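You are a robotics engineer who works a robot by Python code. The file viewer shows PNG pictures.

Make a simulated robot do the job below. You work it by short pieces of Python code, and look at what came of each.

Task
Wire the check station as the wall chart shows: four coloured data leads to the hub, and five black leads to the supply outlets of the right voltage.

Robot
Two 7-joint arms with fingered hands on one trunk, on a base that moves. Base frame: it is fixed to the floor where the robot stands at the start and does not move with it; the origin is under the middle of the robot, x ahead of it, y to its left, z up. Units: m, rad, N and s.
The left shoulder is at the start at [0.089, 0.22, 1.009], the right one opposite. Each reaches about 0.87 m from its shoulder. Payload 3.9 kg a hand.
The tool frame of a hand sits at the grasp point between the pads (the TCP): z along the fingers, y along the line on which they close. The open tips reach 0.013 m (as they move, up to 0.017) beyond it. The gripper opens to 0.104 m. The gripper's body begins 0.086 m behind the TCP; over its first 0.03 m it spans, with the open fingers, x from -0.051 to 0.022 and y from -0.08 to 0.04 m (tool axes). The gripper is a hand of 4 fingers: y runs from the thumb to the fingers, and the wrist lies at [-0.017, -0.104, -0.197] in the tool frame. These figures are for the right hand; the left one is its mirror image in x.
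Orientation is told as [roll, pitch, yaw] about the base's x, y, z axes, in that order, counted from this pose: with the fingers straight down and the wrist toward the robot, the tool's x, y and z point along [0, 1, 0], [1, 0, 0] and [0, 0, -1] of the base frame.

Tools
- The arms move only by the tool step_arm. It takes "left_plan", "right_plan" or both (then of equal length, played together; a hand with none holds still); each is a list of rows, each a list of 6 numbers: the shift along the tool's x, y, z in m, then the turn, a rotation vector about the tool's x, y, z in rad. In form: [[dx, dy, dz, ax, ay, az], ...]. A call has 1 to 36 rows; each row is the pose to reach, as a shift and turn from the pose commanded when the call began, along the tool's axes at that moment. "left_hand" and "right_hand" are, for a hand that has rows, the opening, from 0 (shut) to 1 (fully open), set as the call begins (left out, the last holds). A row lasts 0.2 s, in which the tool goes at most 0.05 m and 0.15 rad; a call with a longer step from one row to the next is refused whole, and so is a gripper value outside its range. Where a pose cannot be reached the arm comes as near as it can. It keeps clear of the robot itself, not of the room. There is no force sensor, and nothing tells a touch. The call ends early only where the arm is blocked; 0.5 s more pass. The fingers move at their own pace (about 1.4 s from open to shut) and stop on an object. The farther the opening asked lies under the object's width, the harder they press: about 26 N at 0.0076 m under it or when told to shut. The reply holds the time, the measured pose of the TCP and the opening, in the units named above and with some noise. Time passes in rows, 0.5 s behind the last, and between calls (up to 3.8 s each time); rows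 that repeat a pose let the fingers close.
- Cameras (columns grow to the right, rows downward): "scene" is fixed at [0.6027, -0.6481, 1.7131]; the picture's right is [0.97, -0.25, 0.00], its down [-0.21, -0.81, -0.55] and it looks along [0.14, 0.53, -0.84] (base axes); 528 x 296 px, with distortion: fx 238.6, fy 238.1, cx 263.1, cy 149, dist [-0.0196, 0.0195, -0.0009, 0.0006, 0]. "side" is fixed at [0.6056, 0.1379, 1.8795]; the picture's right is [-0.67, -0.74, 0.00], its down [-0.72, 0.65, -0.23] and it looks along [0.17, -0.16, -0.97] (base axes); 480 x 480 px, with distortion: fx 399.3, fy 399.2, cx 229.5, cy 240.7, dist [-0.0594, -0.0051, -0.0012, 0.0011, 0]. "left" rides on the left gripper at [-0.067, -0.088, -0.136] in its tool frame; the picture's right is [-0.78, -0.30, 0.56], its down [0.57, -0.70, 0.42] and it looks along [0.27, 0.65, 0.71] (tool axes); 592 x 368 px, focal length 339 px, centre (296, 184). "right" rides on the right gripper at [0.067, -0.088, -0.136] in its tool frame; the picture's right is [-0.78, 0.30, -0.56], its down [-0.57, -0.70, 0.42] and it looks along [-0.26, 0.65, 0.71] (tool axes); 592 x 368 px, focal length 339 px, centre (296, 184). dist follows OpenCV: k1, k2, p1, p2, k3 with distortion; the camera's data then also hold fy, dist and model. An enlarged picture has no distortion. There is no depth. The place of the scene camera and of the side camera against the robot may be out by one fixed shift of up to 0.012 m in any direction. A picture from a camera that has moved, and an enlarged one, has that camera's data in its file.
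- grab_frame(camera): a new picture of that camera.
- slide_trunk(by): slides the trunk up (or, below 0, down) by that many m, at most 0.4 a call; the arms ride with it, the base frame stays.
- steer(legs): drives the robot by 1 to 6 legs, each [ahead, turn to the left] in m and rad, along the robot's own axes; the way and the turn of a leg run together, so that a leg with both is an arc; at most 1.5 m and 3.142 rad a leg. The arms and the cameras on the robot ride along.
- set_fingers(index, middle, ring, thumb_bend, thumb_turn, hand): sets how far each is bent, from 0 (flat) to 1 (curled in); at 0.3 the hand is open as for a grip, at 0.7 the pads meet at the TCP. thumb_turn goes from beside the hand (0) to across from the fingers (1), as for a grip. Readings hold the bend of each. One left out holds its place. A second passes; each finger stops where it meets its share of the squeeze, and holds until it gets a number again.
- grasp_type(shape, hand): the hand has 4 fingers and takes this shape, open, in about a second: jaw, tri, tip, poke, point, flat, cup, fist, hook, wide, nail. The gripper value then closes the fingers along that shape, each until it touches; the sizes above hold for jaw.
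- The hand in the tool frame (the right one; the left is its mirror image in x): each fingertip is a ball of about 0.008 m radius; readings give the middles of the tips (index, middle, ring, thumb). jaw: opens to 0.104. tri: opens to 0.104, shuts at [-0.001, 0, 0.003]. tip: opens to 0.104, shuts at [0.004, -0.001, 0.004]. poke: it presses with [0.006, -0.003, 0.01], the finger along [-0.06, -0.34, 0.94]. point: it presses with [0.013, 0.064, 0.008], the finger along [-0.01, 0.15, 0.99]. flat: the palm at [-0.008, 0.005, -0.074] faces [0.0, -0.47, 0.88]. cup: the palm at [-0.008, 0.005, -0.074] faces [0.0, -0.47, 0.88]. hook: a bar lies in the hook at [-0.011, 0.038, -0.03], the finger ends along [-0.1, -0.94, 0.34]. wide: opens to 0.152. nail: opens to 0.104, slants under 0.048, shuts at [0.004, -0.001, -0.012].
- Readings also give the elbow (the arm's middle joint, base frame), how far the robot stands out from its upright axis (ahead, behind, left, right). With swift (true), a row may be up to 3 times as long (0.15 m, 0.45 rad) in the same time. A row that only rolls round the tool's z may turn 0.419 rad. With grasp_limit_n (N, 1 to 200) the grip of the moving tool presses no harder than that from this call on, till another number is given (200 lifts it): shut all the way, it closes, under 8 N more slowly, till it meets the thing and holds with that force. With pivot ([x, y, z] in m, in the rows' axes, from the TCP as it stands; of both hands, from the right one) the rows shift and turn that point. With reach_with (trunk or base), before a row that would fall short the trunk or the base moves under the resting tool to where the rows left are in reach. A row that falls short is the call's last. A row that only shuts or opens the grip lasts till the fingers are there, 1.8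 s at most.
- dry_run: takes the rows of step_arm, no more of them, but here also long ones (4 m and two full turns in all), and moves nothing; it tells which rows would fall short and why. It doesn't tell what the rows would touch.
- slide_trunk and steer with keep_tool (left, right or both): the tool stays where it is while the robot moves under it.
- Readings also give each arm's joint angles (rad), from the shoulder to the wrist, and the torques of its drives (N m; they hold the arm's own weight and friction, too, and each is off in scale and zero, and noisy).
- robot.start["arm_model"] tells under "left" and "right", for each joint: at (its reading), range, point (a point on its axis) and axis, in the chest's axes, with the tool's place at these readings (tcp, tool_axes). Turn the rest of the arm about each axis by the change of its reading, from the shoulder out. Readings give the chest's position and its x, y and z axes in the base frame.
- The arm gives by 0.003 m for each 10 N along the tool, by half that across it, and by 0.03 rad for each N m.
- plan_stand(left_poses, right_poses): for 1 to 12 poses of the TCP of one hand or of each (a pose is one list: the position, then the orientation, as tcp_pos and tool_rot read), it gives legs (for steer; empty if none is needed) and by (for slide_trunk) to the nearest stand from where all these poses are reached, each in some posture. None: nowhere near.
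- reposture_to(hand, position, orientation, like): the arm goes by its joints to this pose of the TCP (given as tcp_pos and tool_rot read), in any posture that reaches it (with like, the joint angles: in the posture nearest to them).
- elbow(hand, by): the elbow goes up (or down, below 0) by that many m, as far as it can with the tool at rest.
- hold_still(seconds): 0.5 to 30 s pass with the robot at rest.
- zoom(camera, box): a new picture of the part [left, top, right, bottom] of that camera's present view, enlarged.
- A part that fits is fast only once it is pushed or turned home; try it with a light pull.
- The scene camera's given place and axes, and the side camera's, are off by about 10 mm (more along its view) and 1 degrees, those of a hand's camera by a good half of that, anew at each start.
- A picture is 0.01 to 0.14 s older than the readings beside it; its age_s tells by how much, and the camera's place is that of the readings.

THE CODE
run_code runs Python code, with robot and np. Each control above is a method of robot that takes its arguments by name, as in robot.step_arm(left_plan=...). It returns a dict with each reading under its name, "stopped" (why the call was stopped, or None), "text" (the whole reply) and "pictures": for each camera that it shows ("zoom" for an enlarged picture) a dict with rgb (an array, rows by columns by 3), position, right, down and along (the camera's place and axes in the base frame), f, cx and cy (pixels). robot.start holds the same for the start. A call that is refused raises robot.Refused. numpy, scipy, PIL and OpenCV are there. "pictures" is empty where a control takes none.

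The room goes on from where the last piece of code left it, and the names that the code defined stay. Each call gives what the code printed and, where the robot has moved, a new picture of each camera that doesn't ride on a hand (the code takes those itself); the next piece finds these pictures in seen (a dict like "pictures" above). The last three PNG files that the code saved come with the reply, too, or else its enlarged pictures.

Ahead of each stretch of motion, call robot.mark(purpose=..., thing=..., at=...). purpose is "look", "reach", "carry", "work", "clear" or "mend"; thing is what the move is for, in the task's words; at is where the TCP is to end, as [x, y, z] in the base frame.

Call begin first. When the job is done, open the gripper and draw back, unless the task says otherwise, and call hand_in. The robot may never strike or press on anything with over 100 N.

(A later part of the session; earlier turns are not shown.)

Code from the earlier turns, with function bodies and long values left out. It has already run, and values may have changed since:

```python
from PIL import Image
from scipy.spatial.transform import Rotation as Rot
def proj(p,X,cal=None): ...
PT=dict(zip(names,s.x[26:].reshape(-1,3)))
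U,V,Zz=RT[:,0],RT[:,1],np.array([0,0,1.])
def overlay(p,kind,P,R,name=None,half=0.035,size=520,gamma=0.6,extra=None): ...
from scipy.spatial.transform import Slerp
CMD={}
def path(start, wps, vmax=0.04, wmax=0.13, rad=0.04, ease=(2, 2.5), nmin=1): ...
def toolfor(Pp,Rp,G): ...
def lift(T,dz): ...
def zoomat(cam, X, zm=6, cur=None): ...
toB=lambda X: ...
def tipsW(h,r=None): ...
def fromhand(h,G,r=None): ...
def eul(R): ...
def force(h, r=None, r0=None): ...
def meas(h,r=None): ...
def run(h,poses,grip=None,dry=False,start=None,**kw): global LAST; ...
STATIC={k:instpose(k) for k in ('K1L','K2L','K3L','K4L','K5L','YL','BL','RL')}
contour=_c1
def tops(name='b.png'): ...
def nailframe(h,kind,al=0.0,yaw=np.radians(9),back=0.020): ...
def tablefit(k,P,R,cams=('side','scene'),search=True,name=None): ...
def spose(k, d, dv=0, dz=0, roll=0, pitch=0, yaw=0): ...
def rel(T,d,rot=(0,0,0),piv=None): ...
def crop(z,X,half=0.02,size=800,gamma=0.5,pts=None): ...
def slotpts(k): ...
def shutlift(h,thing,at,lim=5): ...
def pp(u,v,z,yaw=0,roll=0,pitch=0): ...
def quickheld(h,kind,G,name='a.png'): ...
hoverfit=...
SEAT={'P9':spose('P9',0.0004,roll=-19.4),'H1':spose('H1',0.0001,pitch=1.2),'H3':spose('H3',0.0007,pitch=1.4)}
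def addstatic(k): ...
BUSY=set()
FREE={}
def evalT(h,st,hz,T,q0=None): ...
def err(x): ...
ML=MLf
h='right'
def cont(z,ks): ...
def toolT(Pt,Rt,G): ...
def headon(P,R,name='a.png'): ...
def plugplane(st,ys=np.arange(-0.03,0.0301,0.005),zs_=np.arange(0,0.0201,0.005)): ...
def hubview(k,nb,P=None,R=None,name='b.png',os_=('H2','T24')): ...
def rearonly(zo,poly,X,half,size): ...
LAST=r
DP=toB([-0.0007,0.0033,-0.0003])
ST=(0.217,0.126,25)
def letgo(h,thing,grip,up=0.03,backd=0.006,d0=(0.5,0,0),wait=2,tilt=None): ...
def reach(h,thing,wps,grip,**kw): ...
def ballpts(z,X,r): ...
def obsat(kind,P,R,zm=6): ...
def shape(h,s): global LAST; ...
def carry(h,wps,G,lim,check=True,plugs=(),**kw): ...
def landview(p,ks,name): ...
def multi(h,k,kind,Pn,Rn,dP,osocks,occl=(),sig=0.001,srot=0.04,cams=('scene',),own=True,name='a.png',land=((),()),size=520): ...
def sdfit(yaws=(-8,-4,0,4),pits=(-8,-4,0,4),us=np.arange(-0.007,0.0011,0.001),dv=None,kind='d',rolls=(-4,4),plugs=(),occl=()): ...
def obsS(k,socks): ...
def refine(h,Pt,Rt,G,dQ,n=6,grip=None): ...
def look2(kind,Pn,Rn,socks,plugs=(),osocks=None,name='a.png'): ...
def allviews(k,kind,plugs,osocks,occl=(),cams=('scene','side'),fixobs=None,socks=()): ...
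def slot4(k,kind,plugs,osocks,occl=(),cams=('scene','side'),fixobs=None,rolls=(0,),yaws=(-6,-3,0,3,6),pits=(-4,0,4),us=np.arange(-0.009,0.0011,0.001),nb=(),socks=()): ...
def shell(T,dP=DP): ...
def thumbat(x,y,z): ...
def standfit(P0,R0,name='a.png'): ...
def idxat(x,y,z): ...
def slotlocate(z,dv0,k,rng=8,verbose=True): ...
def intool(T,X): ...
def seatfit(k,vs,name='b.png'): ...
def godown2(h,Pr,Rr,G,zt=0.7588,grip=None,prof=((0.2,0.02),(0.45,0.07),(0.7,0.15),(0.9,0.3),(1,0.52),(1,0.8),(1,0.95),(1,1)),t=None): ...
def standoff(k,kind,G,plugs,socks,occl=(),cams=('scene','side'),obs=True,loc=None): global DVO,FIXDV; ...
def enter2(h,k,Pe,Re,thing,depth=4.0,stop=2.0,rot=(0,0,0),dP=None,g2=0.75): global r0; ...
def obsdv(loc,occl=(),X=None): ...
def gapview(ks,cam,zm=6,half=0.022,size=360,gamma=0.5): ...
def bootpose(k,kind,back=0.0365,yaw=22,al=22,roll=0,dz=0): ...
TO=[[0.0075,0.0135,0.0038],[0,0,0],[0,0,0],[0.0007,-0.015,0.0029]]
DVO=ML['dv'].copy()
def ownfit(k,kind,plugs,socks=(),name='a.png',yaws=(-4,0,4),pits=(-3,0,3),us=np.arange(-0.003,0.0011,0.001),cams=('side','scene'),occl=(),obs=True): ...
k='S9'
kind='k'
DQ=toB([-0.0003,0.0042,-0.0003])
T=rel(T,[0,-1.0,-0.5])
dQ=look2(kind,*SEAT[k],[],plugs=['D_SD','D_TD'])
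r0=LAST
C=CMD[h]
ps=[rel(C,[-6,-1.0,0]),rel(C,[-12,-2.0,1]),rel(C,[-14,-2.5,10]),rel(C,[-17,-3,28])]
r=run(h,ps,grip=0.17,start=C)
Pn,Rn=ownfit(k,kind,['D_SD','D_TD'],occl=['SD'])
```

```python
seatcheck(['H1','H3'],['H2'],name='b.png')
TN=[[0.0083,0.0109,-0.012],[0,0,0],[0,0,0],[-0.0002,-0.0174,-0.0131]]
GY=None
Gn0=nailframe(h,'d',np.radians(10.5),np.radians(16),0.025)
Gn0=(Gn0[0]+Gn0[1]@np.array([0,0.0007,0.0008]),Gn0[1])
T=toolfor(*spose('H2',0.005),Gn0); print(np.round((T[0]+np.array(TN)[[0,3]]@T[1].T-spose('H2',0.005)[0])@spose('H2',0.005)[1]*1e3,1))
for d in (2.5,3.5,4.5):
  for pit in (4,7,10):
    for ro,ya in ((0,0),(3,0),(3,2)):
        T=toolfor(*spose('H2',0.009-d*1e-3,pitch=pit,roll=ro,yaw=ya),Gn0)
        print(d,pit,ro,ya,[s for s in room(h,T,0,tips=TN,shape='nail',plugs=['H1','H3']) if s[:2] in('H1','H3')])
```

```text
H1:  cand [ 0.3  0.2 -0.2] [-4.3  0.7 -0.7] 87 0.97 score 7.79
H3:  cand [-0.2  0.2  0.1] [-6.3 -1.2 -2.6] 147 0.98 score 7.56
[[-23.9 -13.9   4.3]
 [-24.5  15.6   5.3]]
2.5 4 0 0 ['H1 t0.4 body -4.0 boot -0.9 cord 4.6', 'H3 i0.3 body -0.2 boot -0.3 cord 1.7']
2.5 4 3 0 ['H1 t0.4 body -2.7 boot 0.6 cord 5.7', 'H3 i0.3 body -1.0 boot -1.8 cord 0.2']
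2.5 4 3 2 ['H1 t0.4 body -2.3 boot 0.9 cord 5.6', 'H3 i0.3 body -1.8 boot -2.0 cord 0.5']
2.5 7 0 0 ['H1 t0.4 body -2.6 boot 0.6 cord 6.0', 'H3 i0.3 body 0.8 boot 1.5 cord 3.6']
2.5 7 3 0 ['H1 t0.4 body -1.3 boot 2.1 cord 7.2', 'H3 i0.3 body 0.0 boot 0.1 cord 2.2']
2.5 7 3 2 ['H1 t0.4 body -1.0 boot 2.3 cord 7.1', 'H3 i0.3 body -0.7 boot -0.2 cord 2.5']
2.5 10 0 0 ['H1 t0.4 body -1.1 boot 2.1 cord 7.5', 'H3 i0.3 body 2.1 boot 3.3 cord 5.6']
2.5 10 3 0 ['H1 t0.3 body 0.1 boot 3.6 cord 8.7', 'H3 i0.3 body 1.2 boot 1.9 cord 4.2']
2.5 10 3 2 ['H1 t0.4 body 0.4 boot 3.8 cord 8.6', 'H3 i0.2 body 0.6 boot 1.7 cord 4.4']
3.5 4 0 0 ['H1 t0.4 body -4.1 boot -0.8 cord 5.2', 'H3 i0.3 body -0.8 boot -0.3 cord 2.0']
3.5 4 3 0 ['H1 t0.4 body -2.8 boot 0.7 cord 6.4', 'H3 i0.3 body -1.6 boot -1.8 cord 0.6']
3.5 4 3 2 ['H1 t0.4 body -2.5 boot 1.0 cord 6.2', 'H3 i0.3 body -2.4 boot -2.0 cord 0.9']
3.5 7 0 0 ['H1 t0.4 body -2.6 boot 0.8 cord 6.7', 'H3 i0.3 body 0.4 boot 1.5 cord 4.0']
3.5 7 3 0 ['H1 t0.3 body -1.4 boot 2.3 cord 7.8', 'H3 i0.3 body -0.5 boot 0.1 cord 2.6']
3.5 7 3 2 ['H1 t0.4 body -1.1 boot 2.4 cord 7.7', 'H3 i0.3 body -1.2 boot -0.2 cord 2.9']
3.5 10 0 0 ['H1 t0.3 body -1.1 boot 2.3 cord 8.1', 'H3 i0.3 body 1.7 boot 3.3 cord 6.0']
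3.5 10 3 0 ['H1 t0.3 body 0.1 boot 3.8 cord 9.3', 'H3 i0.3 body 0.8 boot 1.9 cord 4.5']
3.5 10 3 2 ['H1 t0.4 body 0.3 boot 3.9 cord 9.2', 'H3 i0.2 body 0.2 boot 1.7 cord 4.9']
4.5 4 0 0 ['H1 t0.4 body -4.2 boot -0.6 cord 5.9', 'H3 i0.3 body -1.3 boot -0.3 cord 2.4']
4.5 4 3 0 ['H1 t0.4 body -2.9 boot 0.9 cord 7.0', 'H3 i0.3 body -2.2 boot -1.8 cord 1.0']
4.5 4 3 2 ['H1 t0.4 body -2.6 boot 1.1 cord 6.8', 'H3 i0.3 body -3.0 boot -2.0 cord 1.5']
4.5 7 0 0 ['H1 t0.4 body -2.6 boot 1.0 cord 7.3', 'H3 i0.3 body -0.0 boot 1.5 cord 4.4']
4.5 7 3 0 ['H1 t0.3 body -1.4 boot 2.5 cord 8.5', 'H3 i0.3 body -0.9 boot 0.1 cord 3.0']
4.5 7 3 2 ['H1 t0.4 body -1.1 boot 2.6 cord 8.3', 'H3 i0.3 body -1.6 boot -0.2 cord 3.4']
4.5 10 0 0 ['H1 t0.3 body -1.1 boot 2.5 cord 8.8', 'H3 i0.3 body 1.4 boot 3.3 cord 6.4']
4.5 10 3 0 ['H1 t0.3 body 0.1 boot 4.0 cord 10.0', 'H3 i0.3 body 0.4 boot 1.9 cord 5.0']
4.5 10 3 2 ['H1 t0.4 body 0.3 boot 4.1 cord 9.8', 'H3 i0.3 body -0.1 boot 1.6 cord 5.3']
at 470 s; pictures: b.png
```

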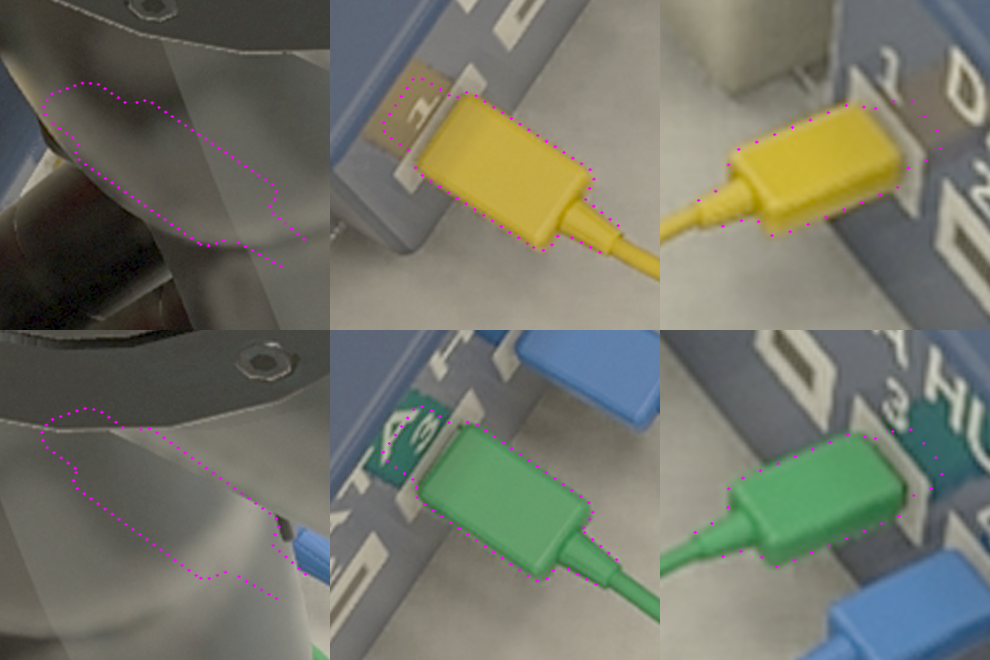

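```python
kk='RL'; kind='d'; PK,RK=tablefit(kk,*FREE[kk],name='a.png')
G=nailframe(h,'d',np.radians(10.5),np.radians(14),0.026); q0=np.array(LAST['right_joint angles'])
for hz in (1.22,1.25):
  print(hz)
  for nm,T in (('pick',toolfor(PK,RK,G)),('hover',lift(toolfor(PK,RK,G),0.022)),('lift',lift(toolfor(PK,RK,G),0.034)),('H2 off',toolT(*spose('H2',0.018,pitch=9,roll=3),Gn0)),('H2 in',toolT(*spose('H2',0.0,pitch=9,roll=3),Gn0))):
    q,e,m,el=evalT('right',ST,hz,T,q0); print('  %-7s e %.4f m %.2f j%d'%(nm,e,m.min(),m.argmin()+1),np.round(q,2),np.round(el,2),room(h,T,DP,tips=TN,shape='nail'))
Th=lift(toolfor(PK,RK,G),0.034); C=CMD[h]; Rv=Slerp([0,1],Rot.from_matrix([C[1],Th[1]]))(0.5).as_matrix(); via=(toB([0.70,0.04,0.82]),Rv)
ps=path(C,[via,Th],vmax=0.042,wmax=0.14,rad=0.07); print(len(ps),run(h,ps+[toolfor(PK,RK,G)],dry=True,start=C)['text'][:500])
```

```text
RL on table [ 0.5448 -0.0234  0.7545] [ 0.1  0.  91.1] 147 / 180 inl 0.97
1.22
  pick    e 0.0000 m 0.16 j1 [-0.99  0.97 -0.47  2.26 -0.65 -0.8   1.97] [ 0.28 -0.31  1.13] []
  hover   e 0.0000 m 0.09 j1 [-1.06  0.96 -0.41  2.34 -0.62 -0.81  1.9 ] [ 0.27 -0.32  1.15] []
  lift    e 0.0000 m 0.06 j1 [-1.1   0.94 -0.38  2.38 -0.6  -0.81  1.86] [ 0.26 -0.31  1.15] []
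  H2 off  e 0.0000 m 0.21 j6 [ 0.4   0.16  0.47  1.2  -0.59 -1.79  1.84] [ 0.53 -0.03  0.97] ['H t1.8 21.7']
  H2 in   e 0.0000 m 0.23 j6 [ 0.45  0.2   0.46  1.1  -0.57 -1.77  1.87] [ 0.54 -0.03  0.98] ['H t1.7 3.8']
1.25
  pick    e 0.0000 m 0.24 j1 [-0.92  0.94 -0.53  2.15 -0.69 -0.78  2.02] [ 0.29 -0.31  1.15] []
  hover   e 0.0000 m 0.18 j1 [-0.97  0.97 -0.49  2.23 -0.66 -0.8   1.98] [ 0.28 -0.31  1.16] []
  lift    e 0.0000 m 0.15 j1 [-1.    0.97 -0.46  2.27 -0.64 -0.8   1.96] [ 0.28 -0.32  1.17] []
  H2 off  e 0.0000 m 0.26 j6 [ 0.38  0.19  0.41  1.12 -0.52 -1.74  1.92] [ 0.52 -0.04  1.  ] ['H t1.8 21.7']
  H2 in   e 0.0000 m 0.29 j6 [ 0.44  0.23  0.4   1.02 -0.49 -1.72  1.94] [ 0.54 -0.04  1.01] ['H t1.7 3.8']
16 every row is in reach
right fingertips at the last pose, as now bent (base frame): [[0.554, 0.108, 0.742], [0.537, 0.08, 0.789], [0.535, 0.06, 0.794], [0.521, 0.099, 0.743]]
at 470 s; pictures: scene, side, a.png
```

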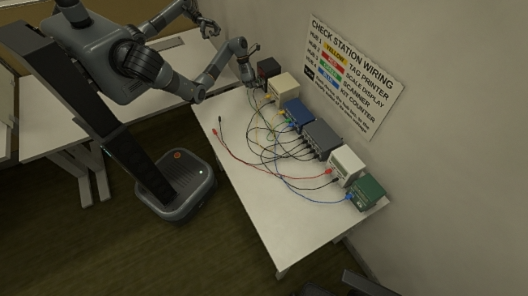

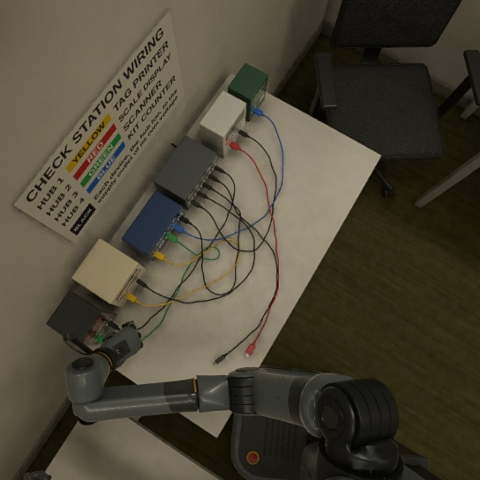

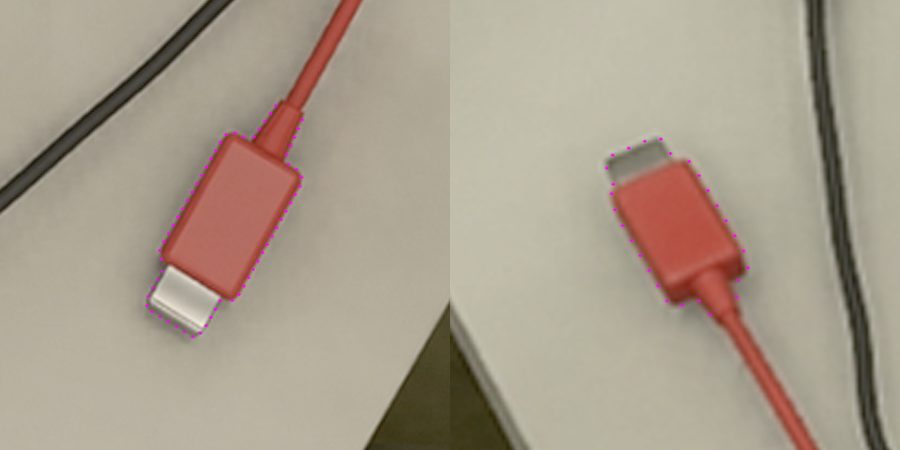

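```python
reach(h,'red lead',[via,Th],0.3)
shape(h,'nail')
Pr,Rr=hoverfit(h,kk,PK,RK)
X=PT['TD']-0.012*U; vs=[zoomat(c,X) for c in('left','side','scene')]; vs[0]['dv']=ML['dv'].copy()
ks=['SD','S9','TD','T24']
Image.fromarray(np.vstack([gapview(ks,c) for c in('side','left')])).save('b.png')
```

```text
[right] rows 16 stopped None t 473.8 err(uvz) mm [ 1.7  0.1 -0.1] rot mrad [-5. -2.  2.] w 0.0291 q [-1.09  0.97 -0.39  2.37 -0.61 -0.82  1.9 ]
None nail 0.0909
 as read [ 0.5461 -0.0238  0.7546] [ 0.1  0.4 91. ] diff [ 1.3 -0.4  0. ] 248 / 250 inl 1.00
at 475 s; pictures: scene, side, a.png, b.png
```

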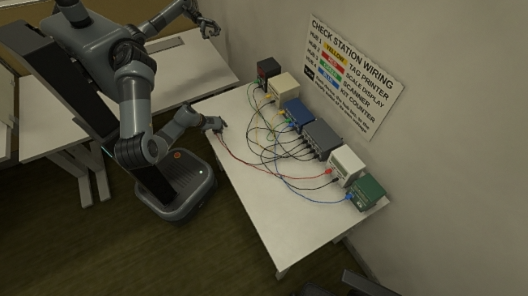

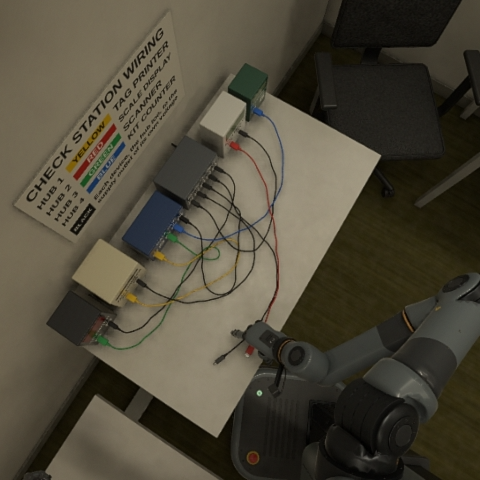

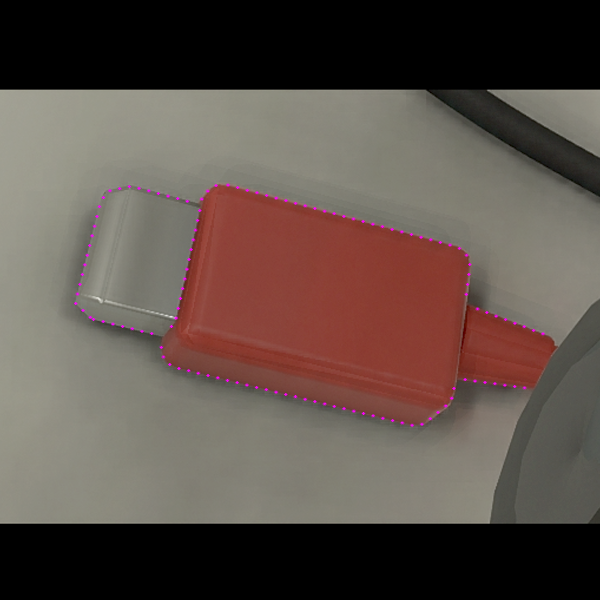

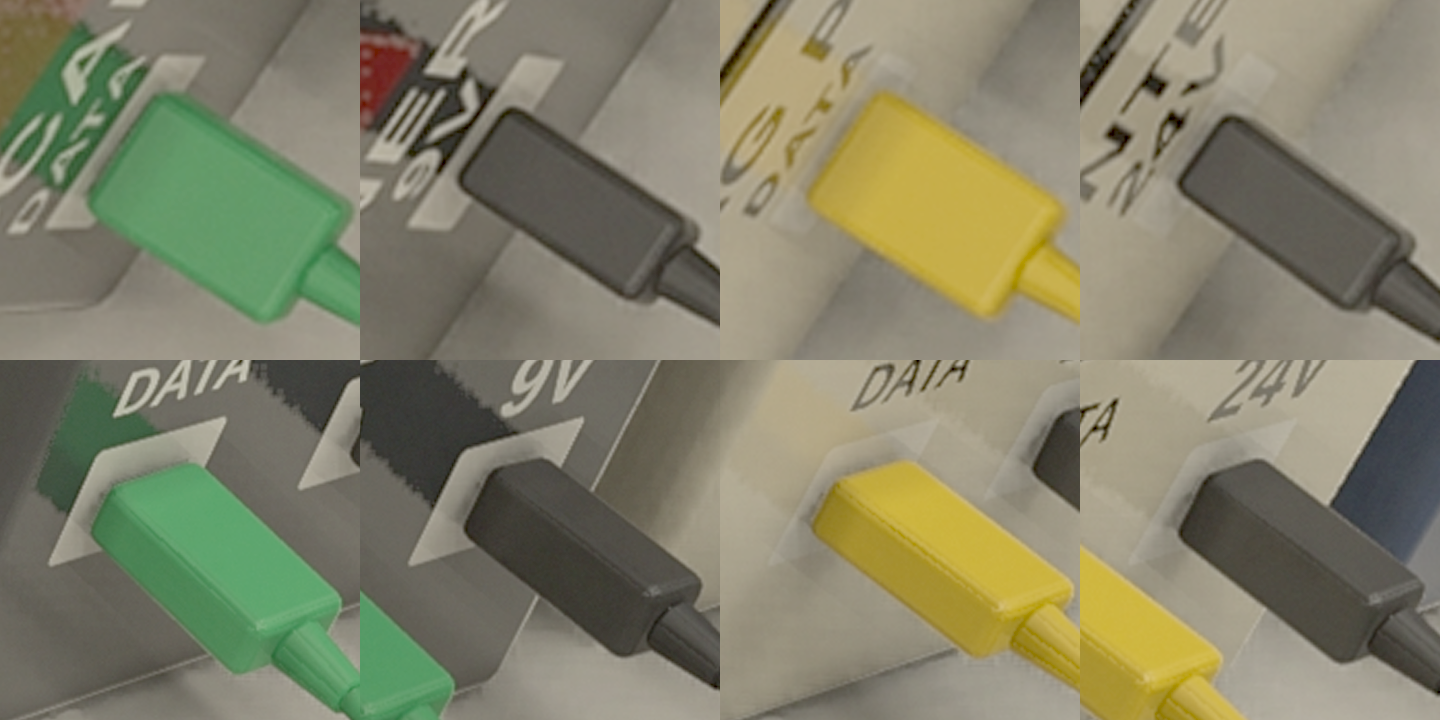

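```python
tw=godown2(h,Pr+0.0008*Rr[:,1],Rr,G,zt=0.7586,grip=0.25,t=[[0.0092,0.0202,-0.0129],[0.0011,-0.0238,-0.0127]])
zp=zoomat(h,Pr-0.018*Rr[:,0],zm=4.2)
P2,R2=hoverfit(h,kk,Pr,Rr,name=None); print(np.round((tw-P2)@R2*1e3,1))
overlay(zp,kind,P2,R2,'a.png',half=0.04,size=800)
```

```text
[right] rows 8 stopped None t 477.0 err(uvz) mm [-0.7  2.6  0.3] rot mrad [ 4. -7.  4.] w 0.0255 q [-1.02  0.91 -0.45  2.25 -0.66 -0.77  1.93]
 F [-2.8 -1.1  0.1] tips z [0.7586 0.76  ] in plug [[-22.4, -18.7, 4.0], [-21.5, 21.7, 5.4]]
 as read [ 0.5459 -0.024   0.7546] [-0.3  0.7 90.8] diff [-0.2 -0.2  0. ] 221 / 239 inl 0.98
[[-22.2 -18.2   4. ]
 [-21.4  22.2   5.4]]
at 477 s; pictures: scene, side, a.png
```

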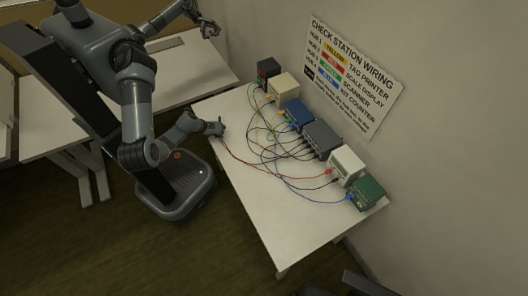

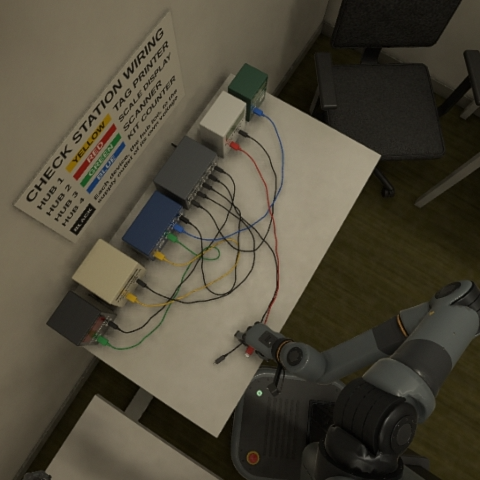

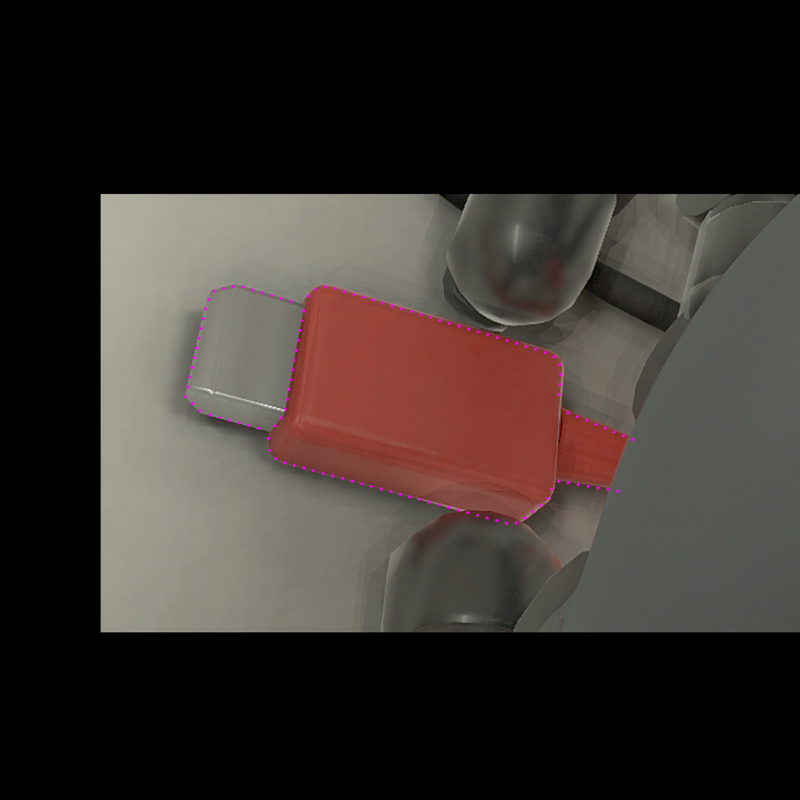

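```python
C=CMD[h]; d=-0.0042*R2[:,0]
r=run(h,[(C[0]+0.6*d+Zz*0.0005,C[1]),(C[0]+d,C[1])],start=C); tw=tipsW(h)[[0,3]]; q=(tw-P2)@R2*1e3; print(np.round(q,1))
if -26.5<q[:,0].mean()<-23.5:
    k='H2'; BUSY.add(k)
    r=shutlift(h,'red lead to hub socket 2',toolT(*spose(k,0.015),G)[0],lim=6)
    G=quickheld(h,kind,G); P,R=fromhand(h,G); print(LAST[h+'_fingertips'],np.round((tipsW(h)[[0,3]]-P)@R*1e3,1))
```

```text
[right] rows 2 stopped None t 477.8 err(uvz) mm [0.2 2.7 0.5] rot mrad [  3. -10.   3.] w 0.0261 q [-1.03  0.91 -0.44  2.25 -0.67 -0.76  1.94]
[[-26.3 -21.6   3.3]
 [-25.   20.6   4.6]]
[right] rows 1 stopped None t 478.9 err(uvz) mm [ 0.3  3.2 -0.2] rot mrad [ 3. -8.  3.] w 0.0146 q [-1.03  0.91 -0.43  2.25 -0.66 -0.76  1.94]
[right] rows 5 stopped None t 480.3 err(uvz) mm [-1.8  2.7 -1.5] rot mrad [ 3. -5.  2.] w 0.0128 q [-1.11  0.97 -0.38  2.36 -0.63 -0.79  1.92]
 plug true [ 0.5429 -0.0256  0.7866] [ 0.5  0.2 93.8] n 180 / 239 inl 0.91 sd [ 0.3  0.1  0.5 32.4  9.   4.8] | shift in hand [-0.3  0.6  1.4] [0.8 0.4 2.8] | read->true [ 0.  0. -0.]
[ 0.0274 -0.008  -0.0039]
[[0.0078, 0.0122, -0.0108], [-0.0111, -0.0027, -0.0567], [-0.0296, -0.0048, -0.0646], [-0.0006, -0.016, -0.014]] [[-25.5 -13.6   2.5]
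 [-25.9  15.8   5. ]]
at 480 s; pictures: scene, side, a.png
```

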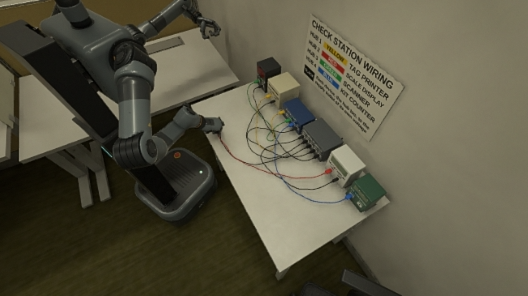

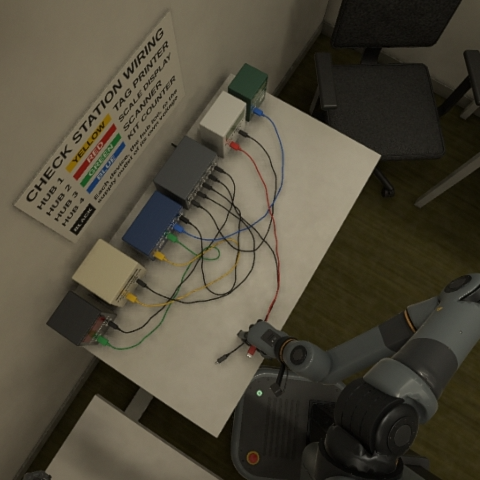

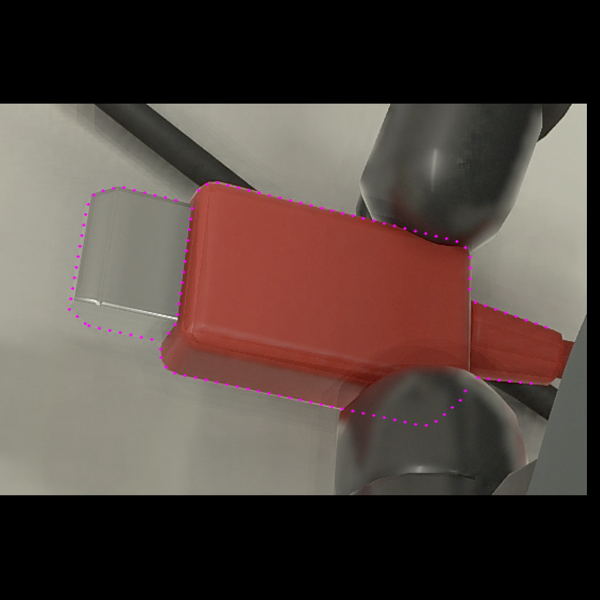

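```python
DP=toB([-0.0005,0.003,-0.0004])
ps=carry(h,[pp(0.66,-0.085,0.818,52,1,3),pp(0.82,-0.145,0.815,6,3,8),spose(k,0.0185,dz=0.003,roll=3,pitch=9)],G,12,plugs=['H1','H3'])
r=run(h,ps,grip=0,start=CMD[h],grasp_limit_n=12); print(LAST[h+'_fingertips'])
Ps,Rs,vs,dP=standoff(k,kind,G,['D_H1','D_H3','D_H4','K_H5'] if 'K_H5' in STATIC else ['D_H1','D_H3','D_H4'],[],occl=['H1','H3','H4','T24','TD'])
print(eul(Rs),room(h,dP=dP,plugs=['H1','H3']))
```

```text
16 every row is in reach
[ 0.851 -0.152  0.792] ['H1 t0.6 body 15.3 boot 10.2 cord 8.7', 'H3 i0.0 body 19.2 boot 12.7 cord 6.9']
[ 0.859 -0.152  0.79 ] ['H t1.7 23.8', 'H1 t0.5 body 8.0 boot 5.6 cord 6.7', 'H3 i0.1 body 11.9 boot 6.5 cord 4.6']
[right] rows 16 stopped None t 484.0 err(uvz) mm [-3.4  2.8 -2.7] rot mrad [3. 1. 0.] w 0.0102 q [ 0.24  0.54 -0.05  1.34  0.05 -1.94  2.22]
[[0.0075, 0.0111, -0.0103], [-0.0111, -0.0027, -0.0567], [-0.0296, -0.0048, -0.0646], [0.0005, -0.0166, -0.013]]
 by readings [-12.9   2.8   0.2]
 locate2 score 324 dv [ 0.4  1.4 -1.  -0.1 -1.6 -0.8] sd at plug [0.19 0.16 0.34] start [ 1. -1.]
 dP [-0.0002  0.0017  0.0003]
 plug true [ 0.8837 -0.1481  0.7922] [4.1 8.6 0.2] n 145 / 237 inl 0.99 sd [ 0.2  0.3  0.6 33.3 10.3  5.6] | shift in hand [-0.   0.2 -0.1] [ 0.9 -0.5  0.2] | read->true [-0.2  1.7  0.3]
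 own [-12.6   1.7   0.9]
 slot left [17.18  2.5  -4.  ] 27
 slot scene [15.02  0.25  0.  ] 32
 slot side [ 7.24  0.25 -1.  ] 32
 stereo [ 0.8839 -0.1479  0.7927] [5.8 9.  0.1] tip [ 0.8928 -0.1479  0.7913] n 187 inl 0.96 sd [ 0.   0.1  0.1 16.7  4.8  3.3]
 TIP [-12.5   1.9   1.3] tips in plug [[-25.4, -12.8, 2.2], [-24.6, 15.8, 3.2]]
[5.8 9.  0.1] ['H1 t0.7 body 7.4 boot 2.9 cord 3.4', 'H3 i0.2 body 14.4 boot 7.5 cord 2.7']
at 484 s; pictures: scene, side, b.png, a.png
```

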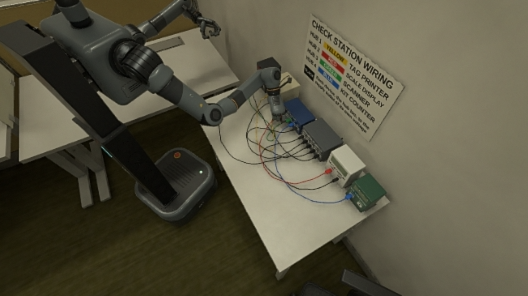

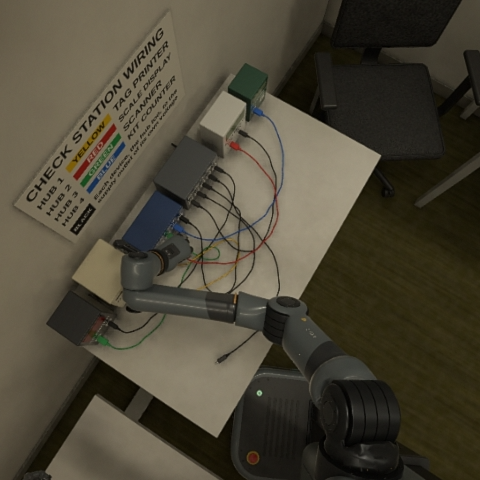

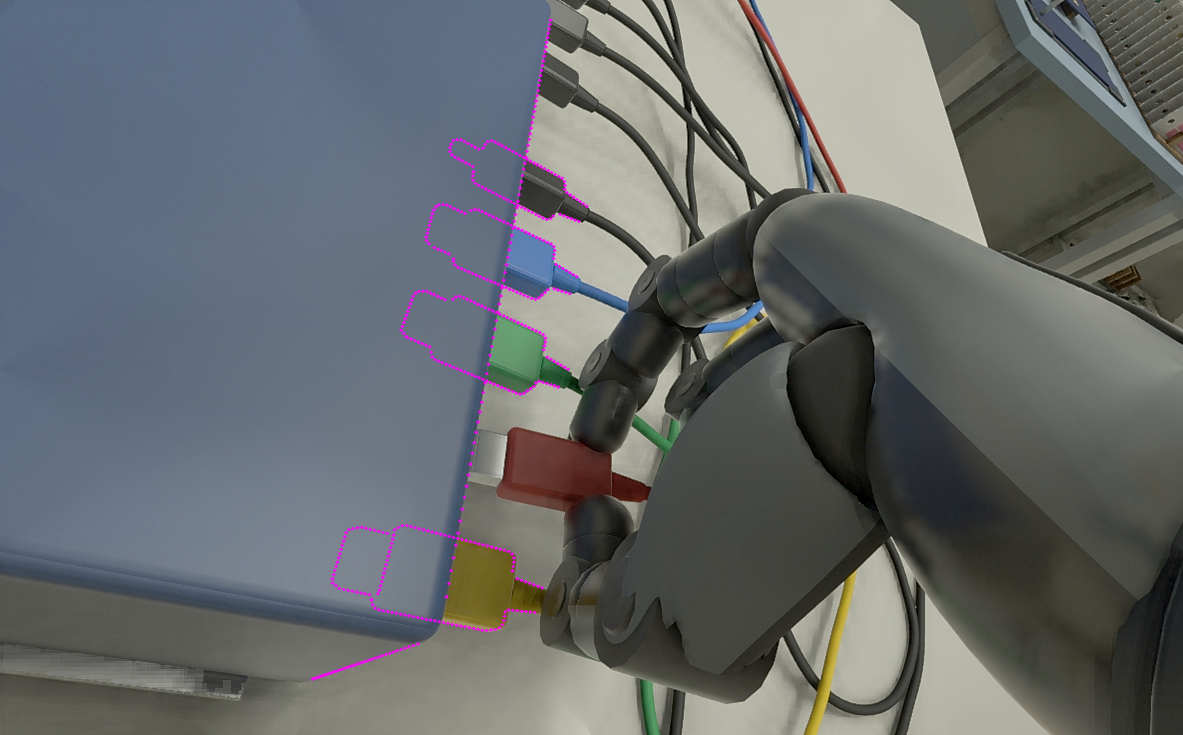

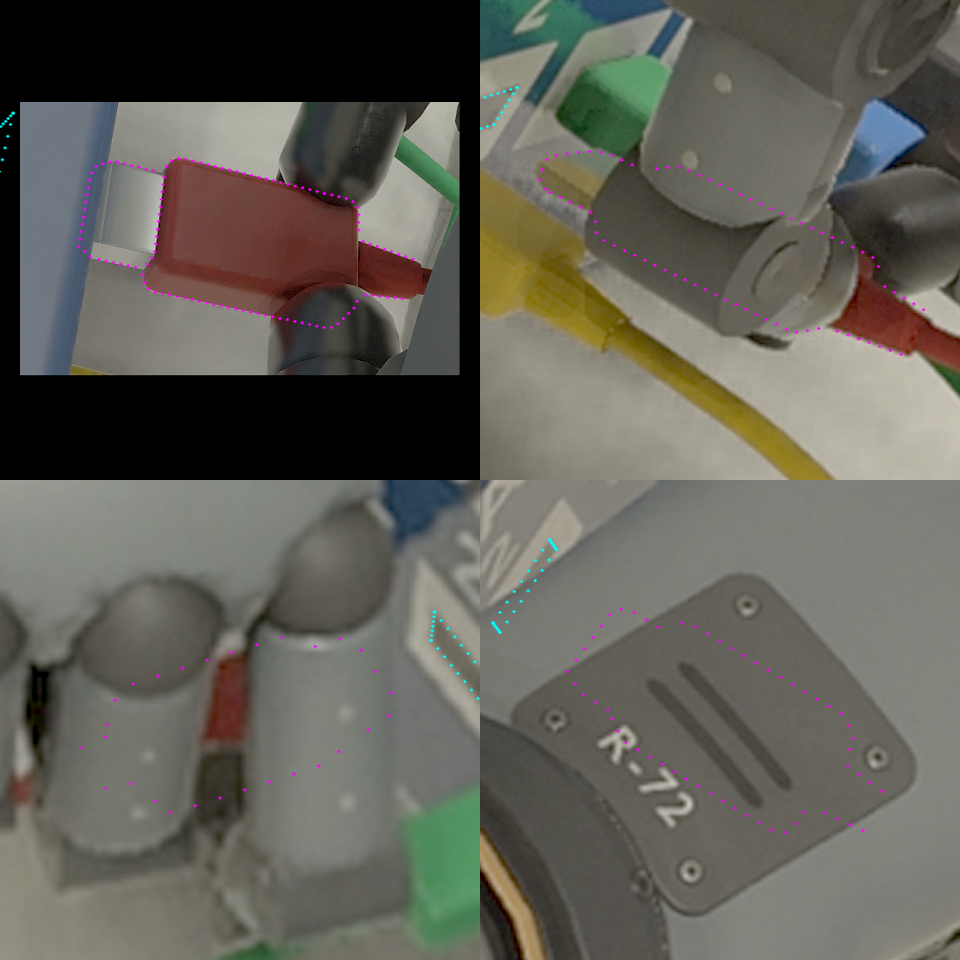

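```python
M=meas(h); Ga=(M[1].T@(Ps-dP-M[0]),M[1].T@Rs)
for d in (0,3.5):
  for pit in (9,11,13):
    for ro,ya in ((5.5,0),(3.5,0),(3.5,2)):
        T=toolfor(*spose('H2',0.009-d*1e-3,pitch=pit,roll=ro,yaw=ya),Ga)
        print(d,pit,ro,ya,room(h,T,0,plugs=['H1','H3']))
zo=vs[1]; X_,rad_,nm_=chain(h); X_=X_+dP
pts=np.vstack([ballpts(zo,X_[i],rad_[i]) for i in (33,38,43)]+[cont(zo,['D_H1'])])
Image.fromarray(crop(zo,PT[k]+toB([-0.035,0.02,0.003]),0.035,900,gamma=0.5,pts=pts)).save('a.png')
```

```text
0 9 5.5 0 ['H t1.8 12.7', 'H1 t0.4 body -1.4 boot 1.3 cord 5.4', 'H3 i0.3 body 2.6 boot -0.2 cord 1.0']
0 9 3.5 0 ['H t1.9 12.8', 'H1 t0.4 body -2.1 boot 0.3 cord 4.5', 'H3 i0.3 body 2.9 boot 0.7 cord 1.9']
0 9 3.5 2 ['H t1.9 14.4', 'H1 t0.5 body -1.7 boot 0.5 cord 4.3', 'H3 i0.3 body 2.0 boot 0.2 cord 1.6']
0 11 5.5 0 ['H t1.8 11.3', 'H1 t0.4 body -0.6 boot 2.2 cord 6.4', 'H3 i0.3 body 3.1 boot 1.0 cord 2.3']
0 11 3.5 0 ['H t1.9 11.4', 'H1 t0.4 body -1.3 boot 1.2 cord 5.5', 'H3 i0.3 body 3.4 boot 1.9 cord 3.2']
0 11 3.5 2 ['H t1.9 12.9', 'H1 t0.5 body -0.9 boot 1.4 cord 5.4', 'H3 i0.2 body 2.6 boot 1.5 cord 2.9']
0 13 5.5 0 ['H t1.8 9.8', 'H1 t0.4 body 0.3 boot 3.1 cord 7.4', 'H3 i0.3 body 3.6 boot 2.2 cord 3.6']
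0 13 3.5 0 ['H t1.9 9.9', 'H1 t0.4 body -0.5 boot 2.1 cord 6.6', 'H3 i0.3 body 4.0 boot 3.1 cord 4.5']
0 13 3.5 2 ['H t1.9 11.4', 'H1 t0.4 body -0.1 boot 2.3 cord 6.4', 'H3 i0.2 body 3.1 boot 2.7 cord 4.3']
3.5 9 5.5 0 ['H t1.8 9.2', 'H1 t0.4 body -1.9 boot 1.6 cord 7.5', 'H3 i0.4 body 0.1 boot -0.3 cord 1.5']
3.5 9 3.5 0 ['H t1.8 9.4', 'H1 t0.4 body -2.8 boot 0.6 cord 6.7', 'H3 i0.3 body 0.5 boot 0.6 cord 2.4']
3.5 9 3.5 2 ['H t1.8 10.9', 'H1 t0.4 body -2.5 boot 0.7 cord 6.5', 'H3 i0.3 body -0.3 boot 0.2 cord 2.5']
3.5 11 5.5 0 ['H t1.8 7.8', 'H1 t0.3 body -1.0 boot 2.6 cord 8.5', 'H3 i0.3 body 0.8 boot 0.9 cord 2.9']
3.5 11 3.5 0 ['H t1.8 7.9', 'H1 t0.4 body -1.8 boot 1.6 cord 7.7', 'H3 i0.3 body 1.3 boot 1.8 cord 3.8']
3.5 11 3.5 2 ['H t1.8 9.4', 'H1 t0.4 body -1.6 boot 1.7 cord 7.4', 'H3 i0.3 body 0.5 boot 1.5 cord 3.9']
3.5 13 5.5 0 ['H t1.8 6.4', 'H1 t0.3 body -0.0 boot 3.7 cord 9.5', 'H3 i0.3 body 1.6 boot 2.2 cord 4.2']
3.5 13 3.5 0 ['H t1.8 6.5', 'H1 t0.4 body -0.8 boot 2.7 cord 8.7', 'H3 i0.3 body 2.0 boot 3.1 cord 5.1']
3.5 13 3.5 2 ['H t1.8 8.0', 'H1 t0.4 body -0.6 boot 2.7 cord 8.4', 'H3 i0.3 body 1.3 boot 2.7 cord 5.2']
at 484 s; pictures: a.png
```

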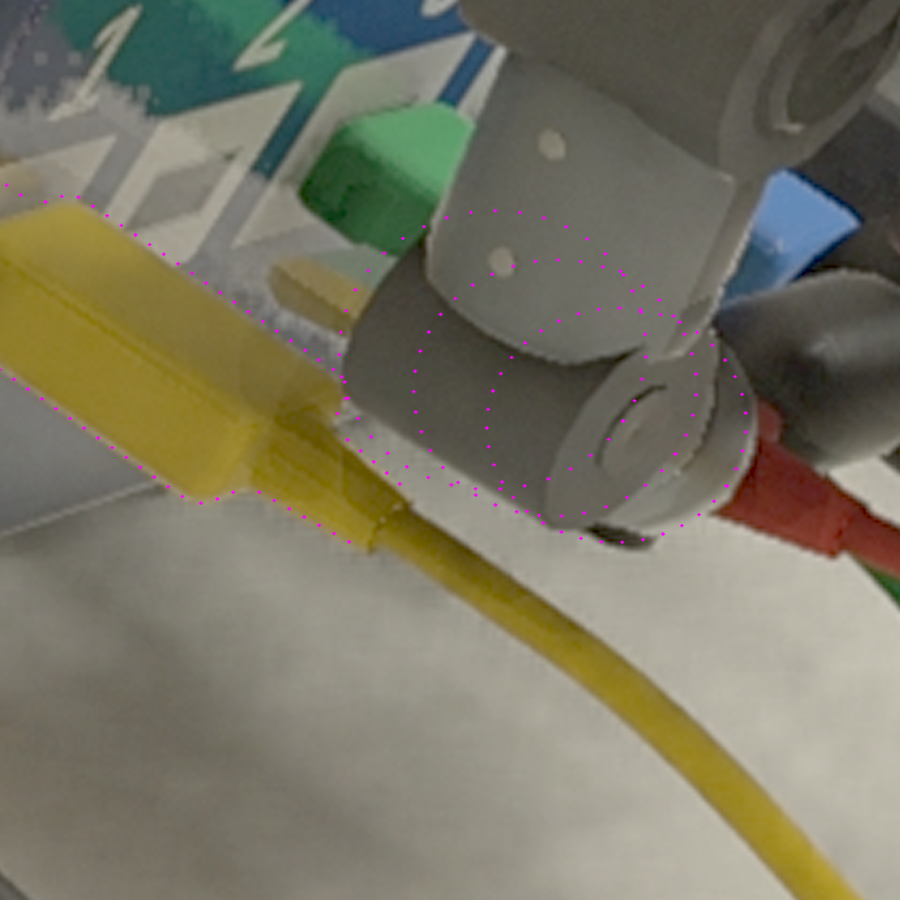

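```python
Pn,Rn=enter2(h,k,Ps,Rs,'red lead into hub socket 2',depth=6.0,stop=2.2,rot=(0,1.8,0),dP=dP,g2=0.75)
HP=['D_H1','D_H3','D_H4','K_H5']
Pn,Rn=slot4(k,kind,HP,['H2'],fixobs=DVO,rolls=(4,),occl=['H1','H3','T24','TD'],nb=['H1','H3'],us=np.arange(-0.010,-0.003,0.001),yaws=(-4,0,4),pits=(6,9,12,15),cams=())
```

```text
[right] rows 3 stopped None t 484.8 err(uvz) mm [-4.1  2.8 -2.5] rot mrad [ 2. -3.  0.] w 0.0102 q [ 0.29  0.55 -0.06  1.26  0.07 -1.94  2.19]
 at mouth [-2.9 -0.   0.4]
[right] rows 3 stopped None t 485.9 err(uvz) mm [-6.1  0.8 -0.8] rot mrad [-1. -2. -0.] w 0.0101 q [ 0.32  0.55 -0.06  1.21  0.07 -1.93  2.19]
 F [6.6 2.4 0.3] by readings [ 4.1 -2.   1.8] [ 5.6 10.6  0. ]
 locate2 score 190 dv [ 0.1  2.2 -0.7 -3.4 -1.2  1. ] sd at plug [0.1  0.1  0.17] start [1. 0.]
  cand [-7.5 -0.7  1.4] [ 0.2 11.7  1.4] 58 0.95 score 1.45
  cand [-7.6 -0.7  1.4] [ 1.4 11.9  1.4] 55 0.96 score 1.40
  cand [-9.2 -0.9  0.9] [6.4 7.7 3.5] 48 1.0 score 1.11
 dP [-0.5  2.8 -0.6] tip [ 1.3 -0.5 -0.4] tips in plug [[-23.6, -12.6, 2.1], [-25.5, 16.0, 6.2]] to socket [[-29.9, -13.9, 8.2], [-31.6, 14.7, 12.7]] ['H t1.8 11.2', 'H1 t0.4 body 1.1 boot 4.1 cord 8.3', 'H3 i0.3 body 0.9 boot 1.3 cord 3.4']
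at 486 s; pictures: scene, side, a.png
```

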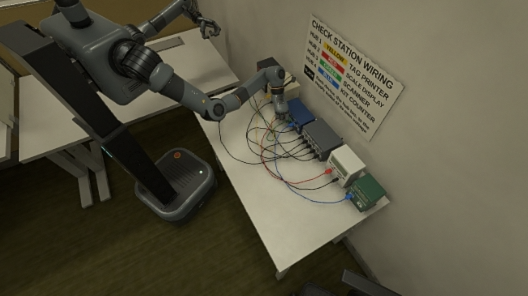

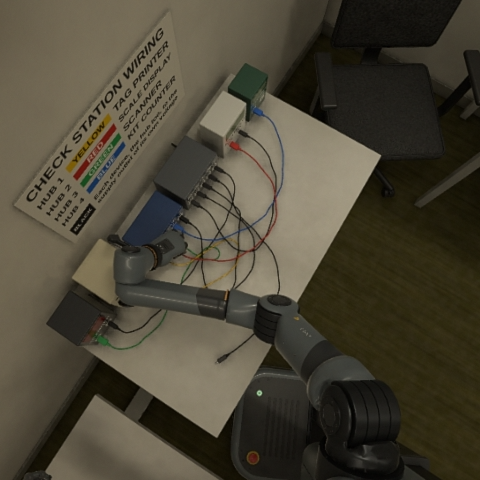

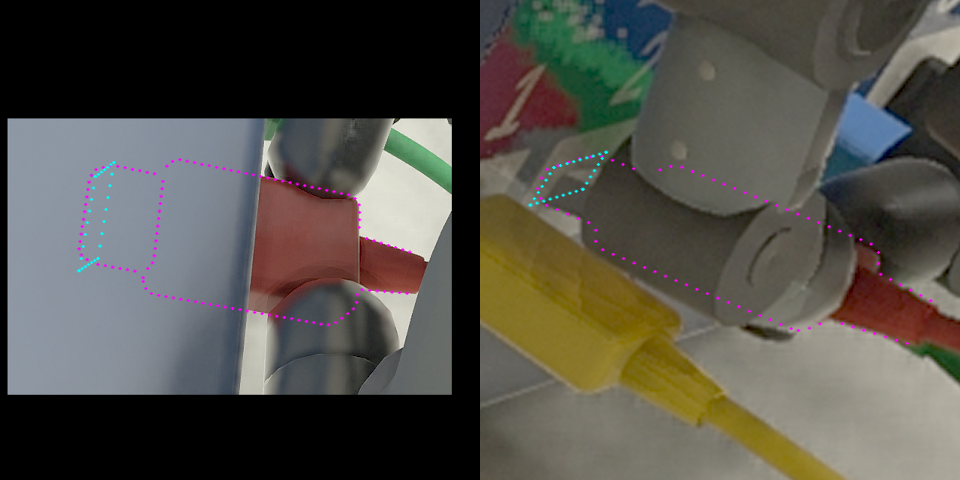

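```python
DVO=obsdv('H1',occl=['T24','TD'])
z=zoomat('left',PT[k]-0.006*U); z['dv']=DVO.copy(); zc=zoomat('scene',PT[k]-0.01*U)
Image.fromarray(np.hstack([crop(z,PT[k]-0.006*U,0.018,650,gamma=0.5,pts=np.vstack([proj(z,slotpts(k))[::2],contour(z,kind,Pn,Rn)[0][::4,4:6]])),crop(zc,PT[k]-0.012*U,0.035,650,gamma=0.5,pts=proj(zc,slotpts(k)))])).save('a.png')
```

```text
obs by plug H1 2.63 (np.float64(4.5), np.float64(0.0))
at 486 s; pictures: a.png
```

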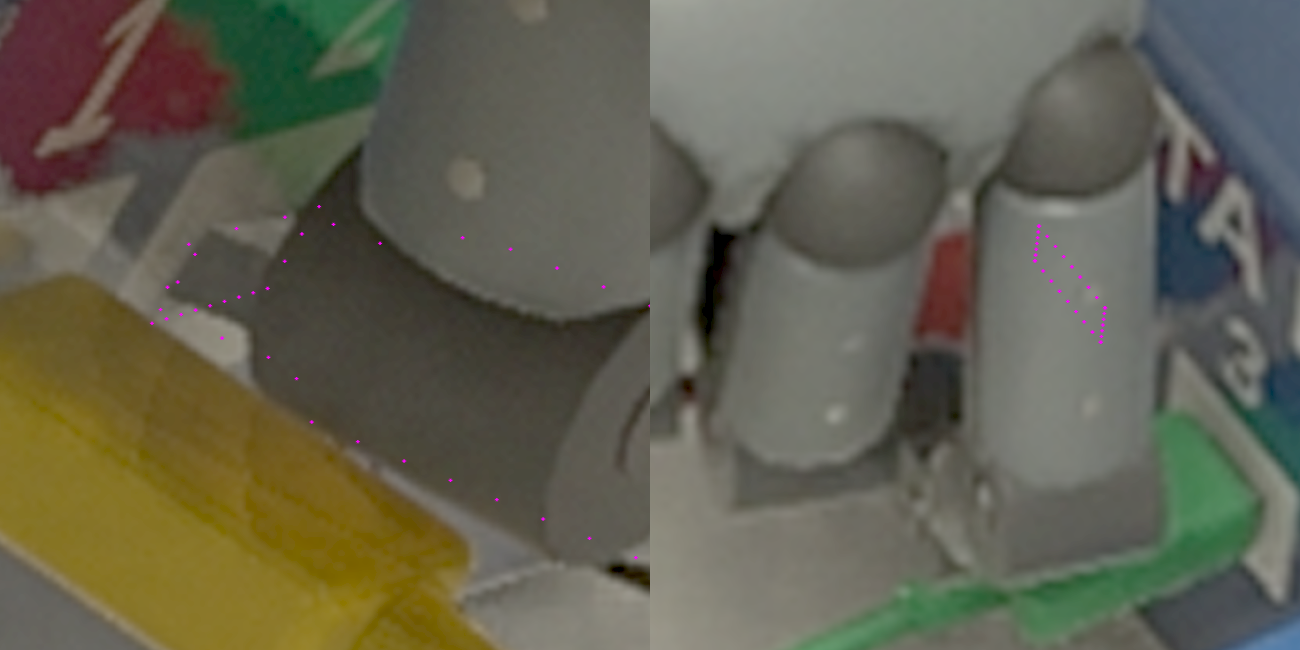

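```python
C=CMD[h]; M=meas(h); piv=PT[k]-dP+(C[0]-M[0])
r=run(h,[rel(C,[du,0.9*f,-0.6*f],(0,-4.2*f,0),piv) for f,du in((0.5,1.5),(1,3.8),(1,5.5))],start=C,grip=0,grasp_limit_n=20); print(force(h,r,r0),LAST[h+'_fingertips'])
Pn,Rn=slot4(k,kind,['D_H4','K_H5','K_P12'],['H2'],fixobs=DVO,rolls=(2,),occl=['H1','H3','T24','TD'],nb=['H1','H3'],us=np.arange(-0.008,-0.001,0.001),yaws=(-4,0,4),pits=(3,6,9,12),cams=())
```

```text
[right] rows 3 stopped None t 486.8 err(uvz) mm [-8.6 -0.3 -0.1] rot mrad [ 1.  6. -5.] w 0.0094 q [ 0.29  0.54 -0.06  1.25  0.05 -1.88  2.23]
[13.6  3.5 -2.7] [[0.0075, 0.0111, -0.0103], [-0.0111, -0.0027, -0.0567], [-0.029, -0.0047, -0.0653], [-0.0019, -0.015, -0.0135]]
 locate2 score 239 dv [ 0.6  2.  -1.4 -2.3 -1.7  1.1] sd at plug [0.09 0.1  0.17] start [1. 0.]
  cand [-7.2 -0.8  1.3] [1.  9.8 3. ] 56 0.96 score 1.35
  cand [-5.  -0.5  1.2] [2.6 8.6 4.4] 41 0.95 score 1.21
  cand [-7.2 -0.8  1.3] [0.8 9.8 3.1] 54 1.0 score 1.35
 dP [-0.2  2.8  0.2] tip [ 1.7 -0.4 -0.2] tips in plug [[-21.3, -12.1, 2.1], [-22.0, 15.6, 5.5]] to socket [[-27.2, -14.1, 6.8], [-28.6, 13.5, 10.8]] ['H t1.7 10.2', 'H1 t0.4 body -0.4 boot 3.3 cord 9.1', 'H3 i0.3 body -1.6 boot -0.3 cord 2.7']
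at 487 s; pictures: scene, side, a.png
```

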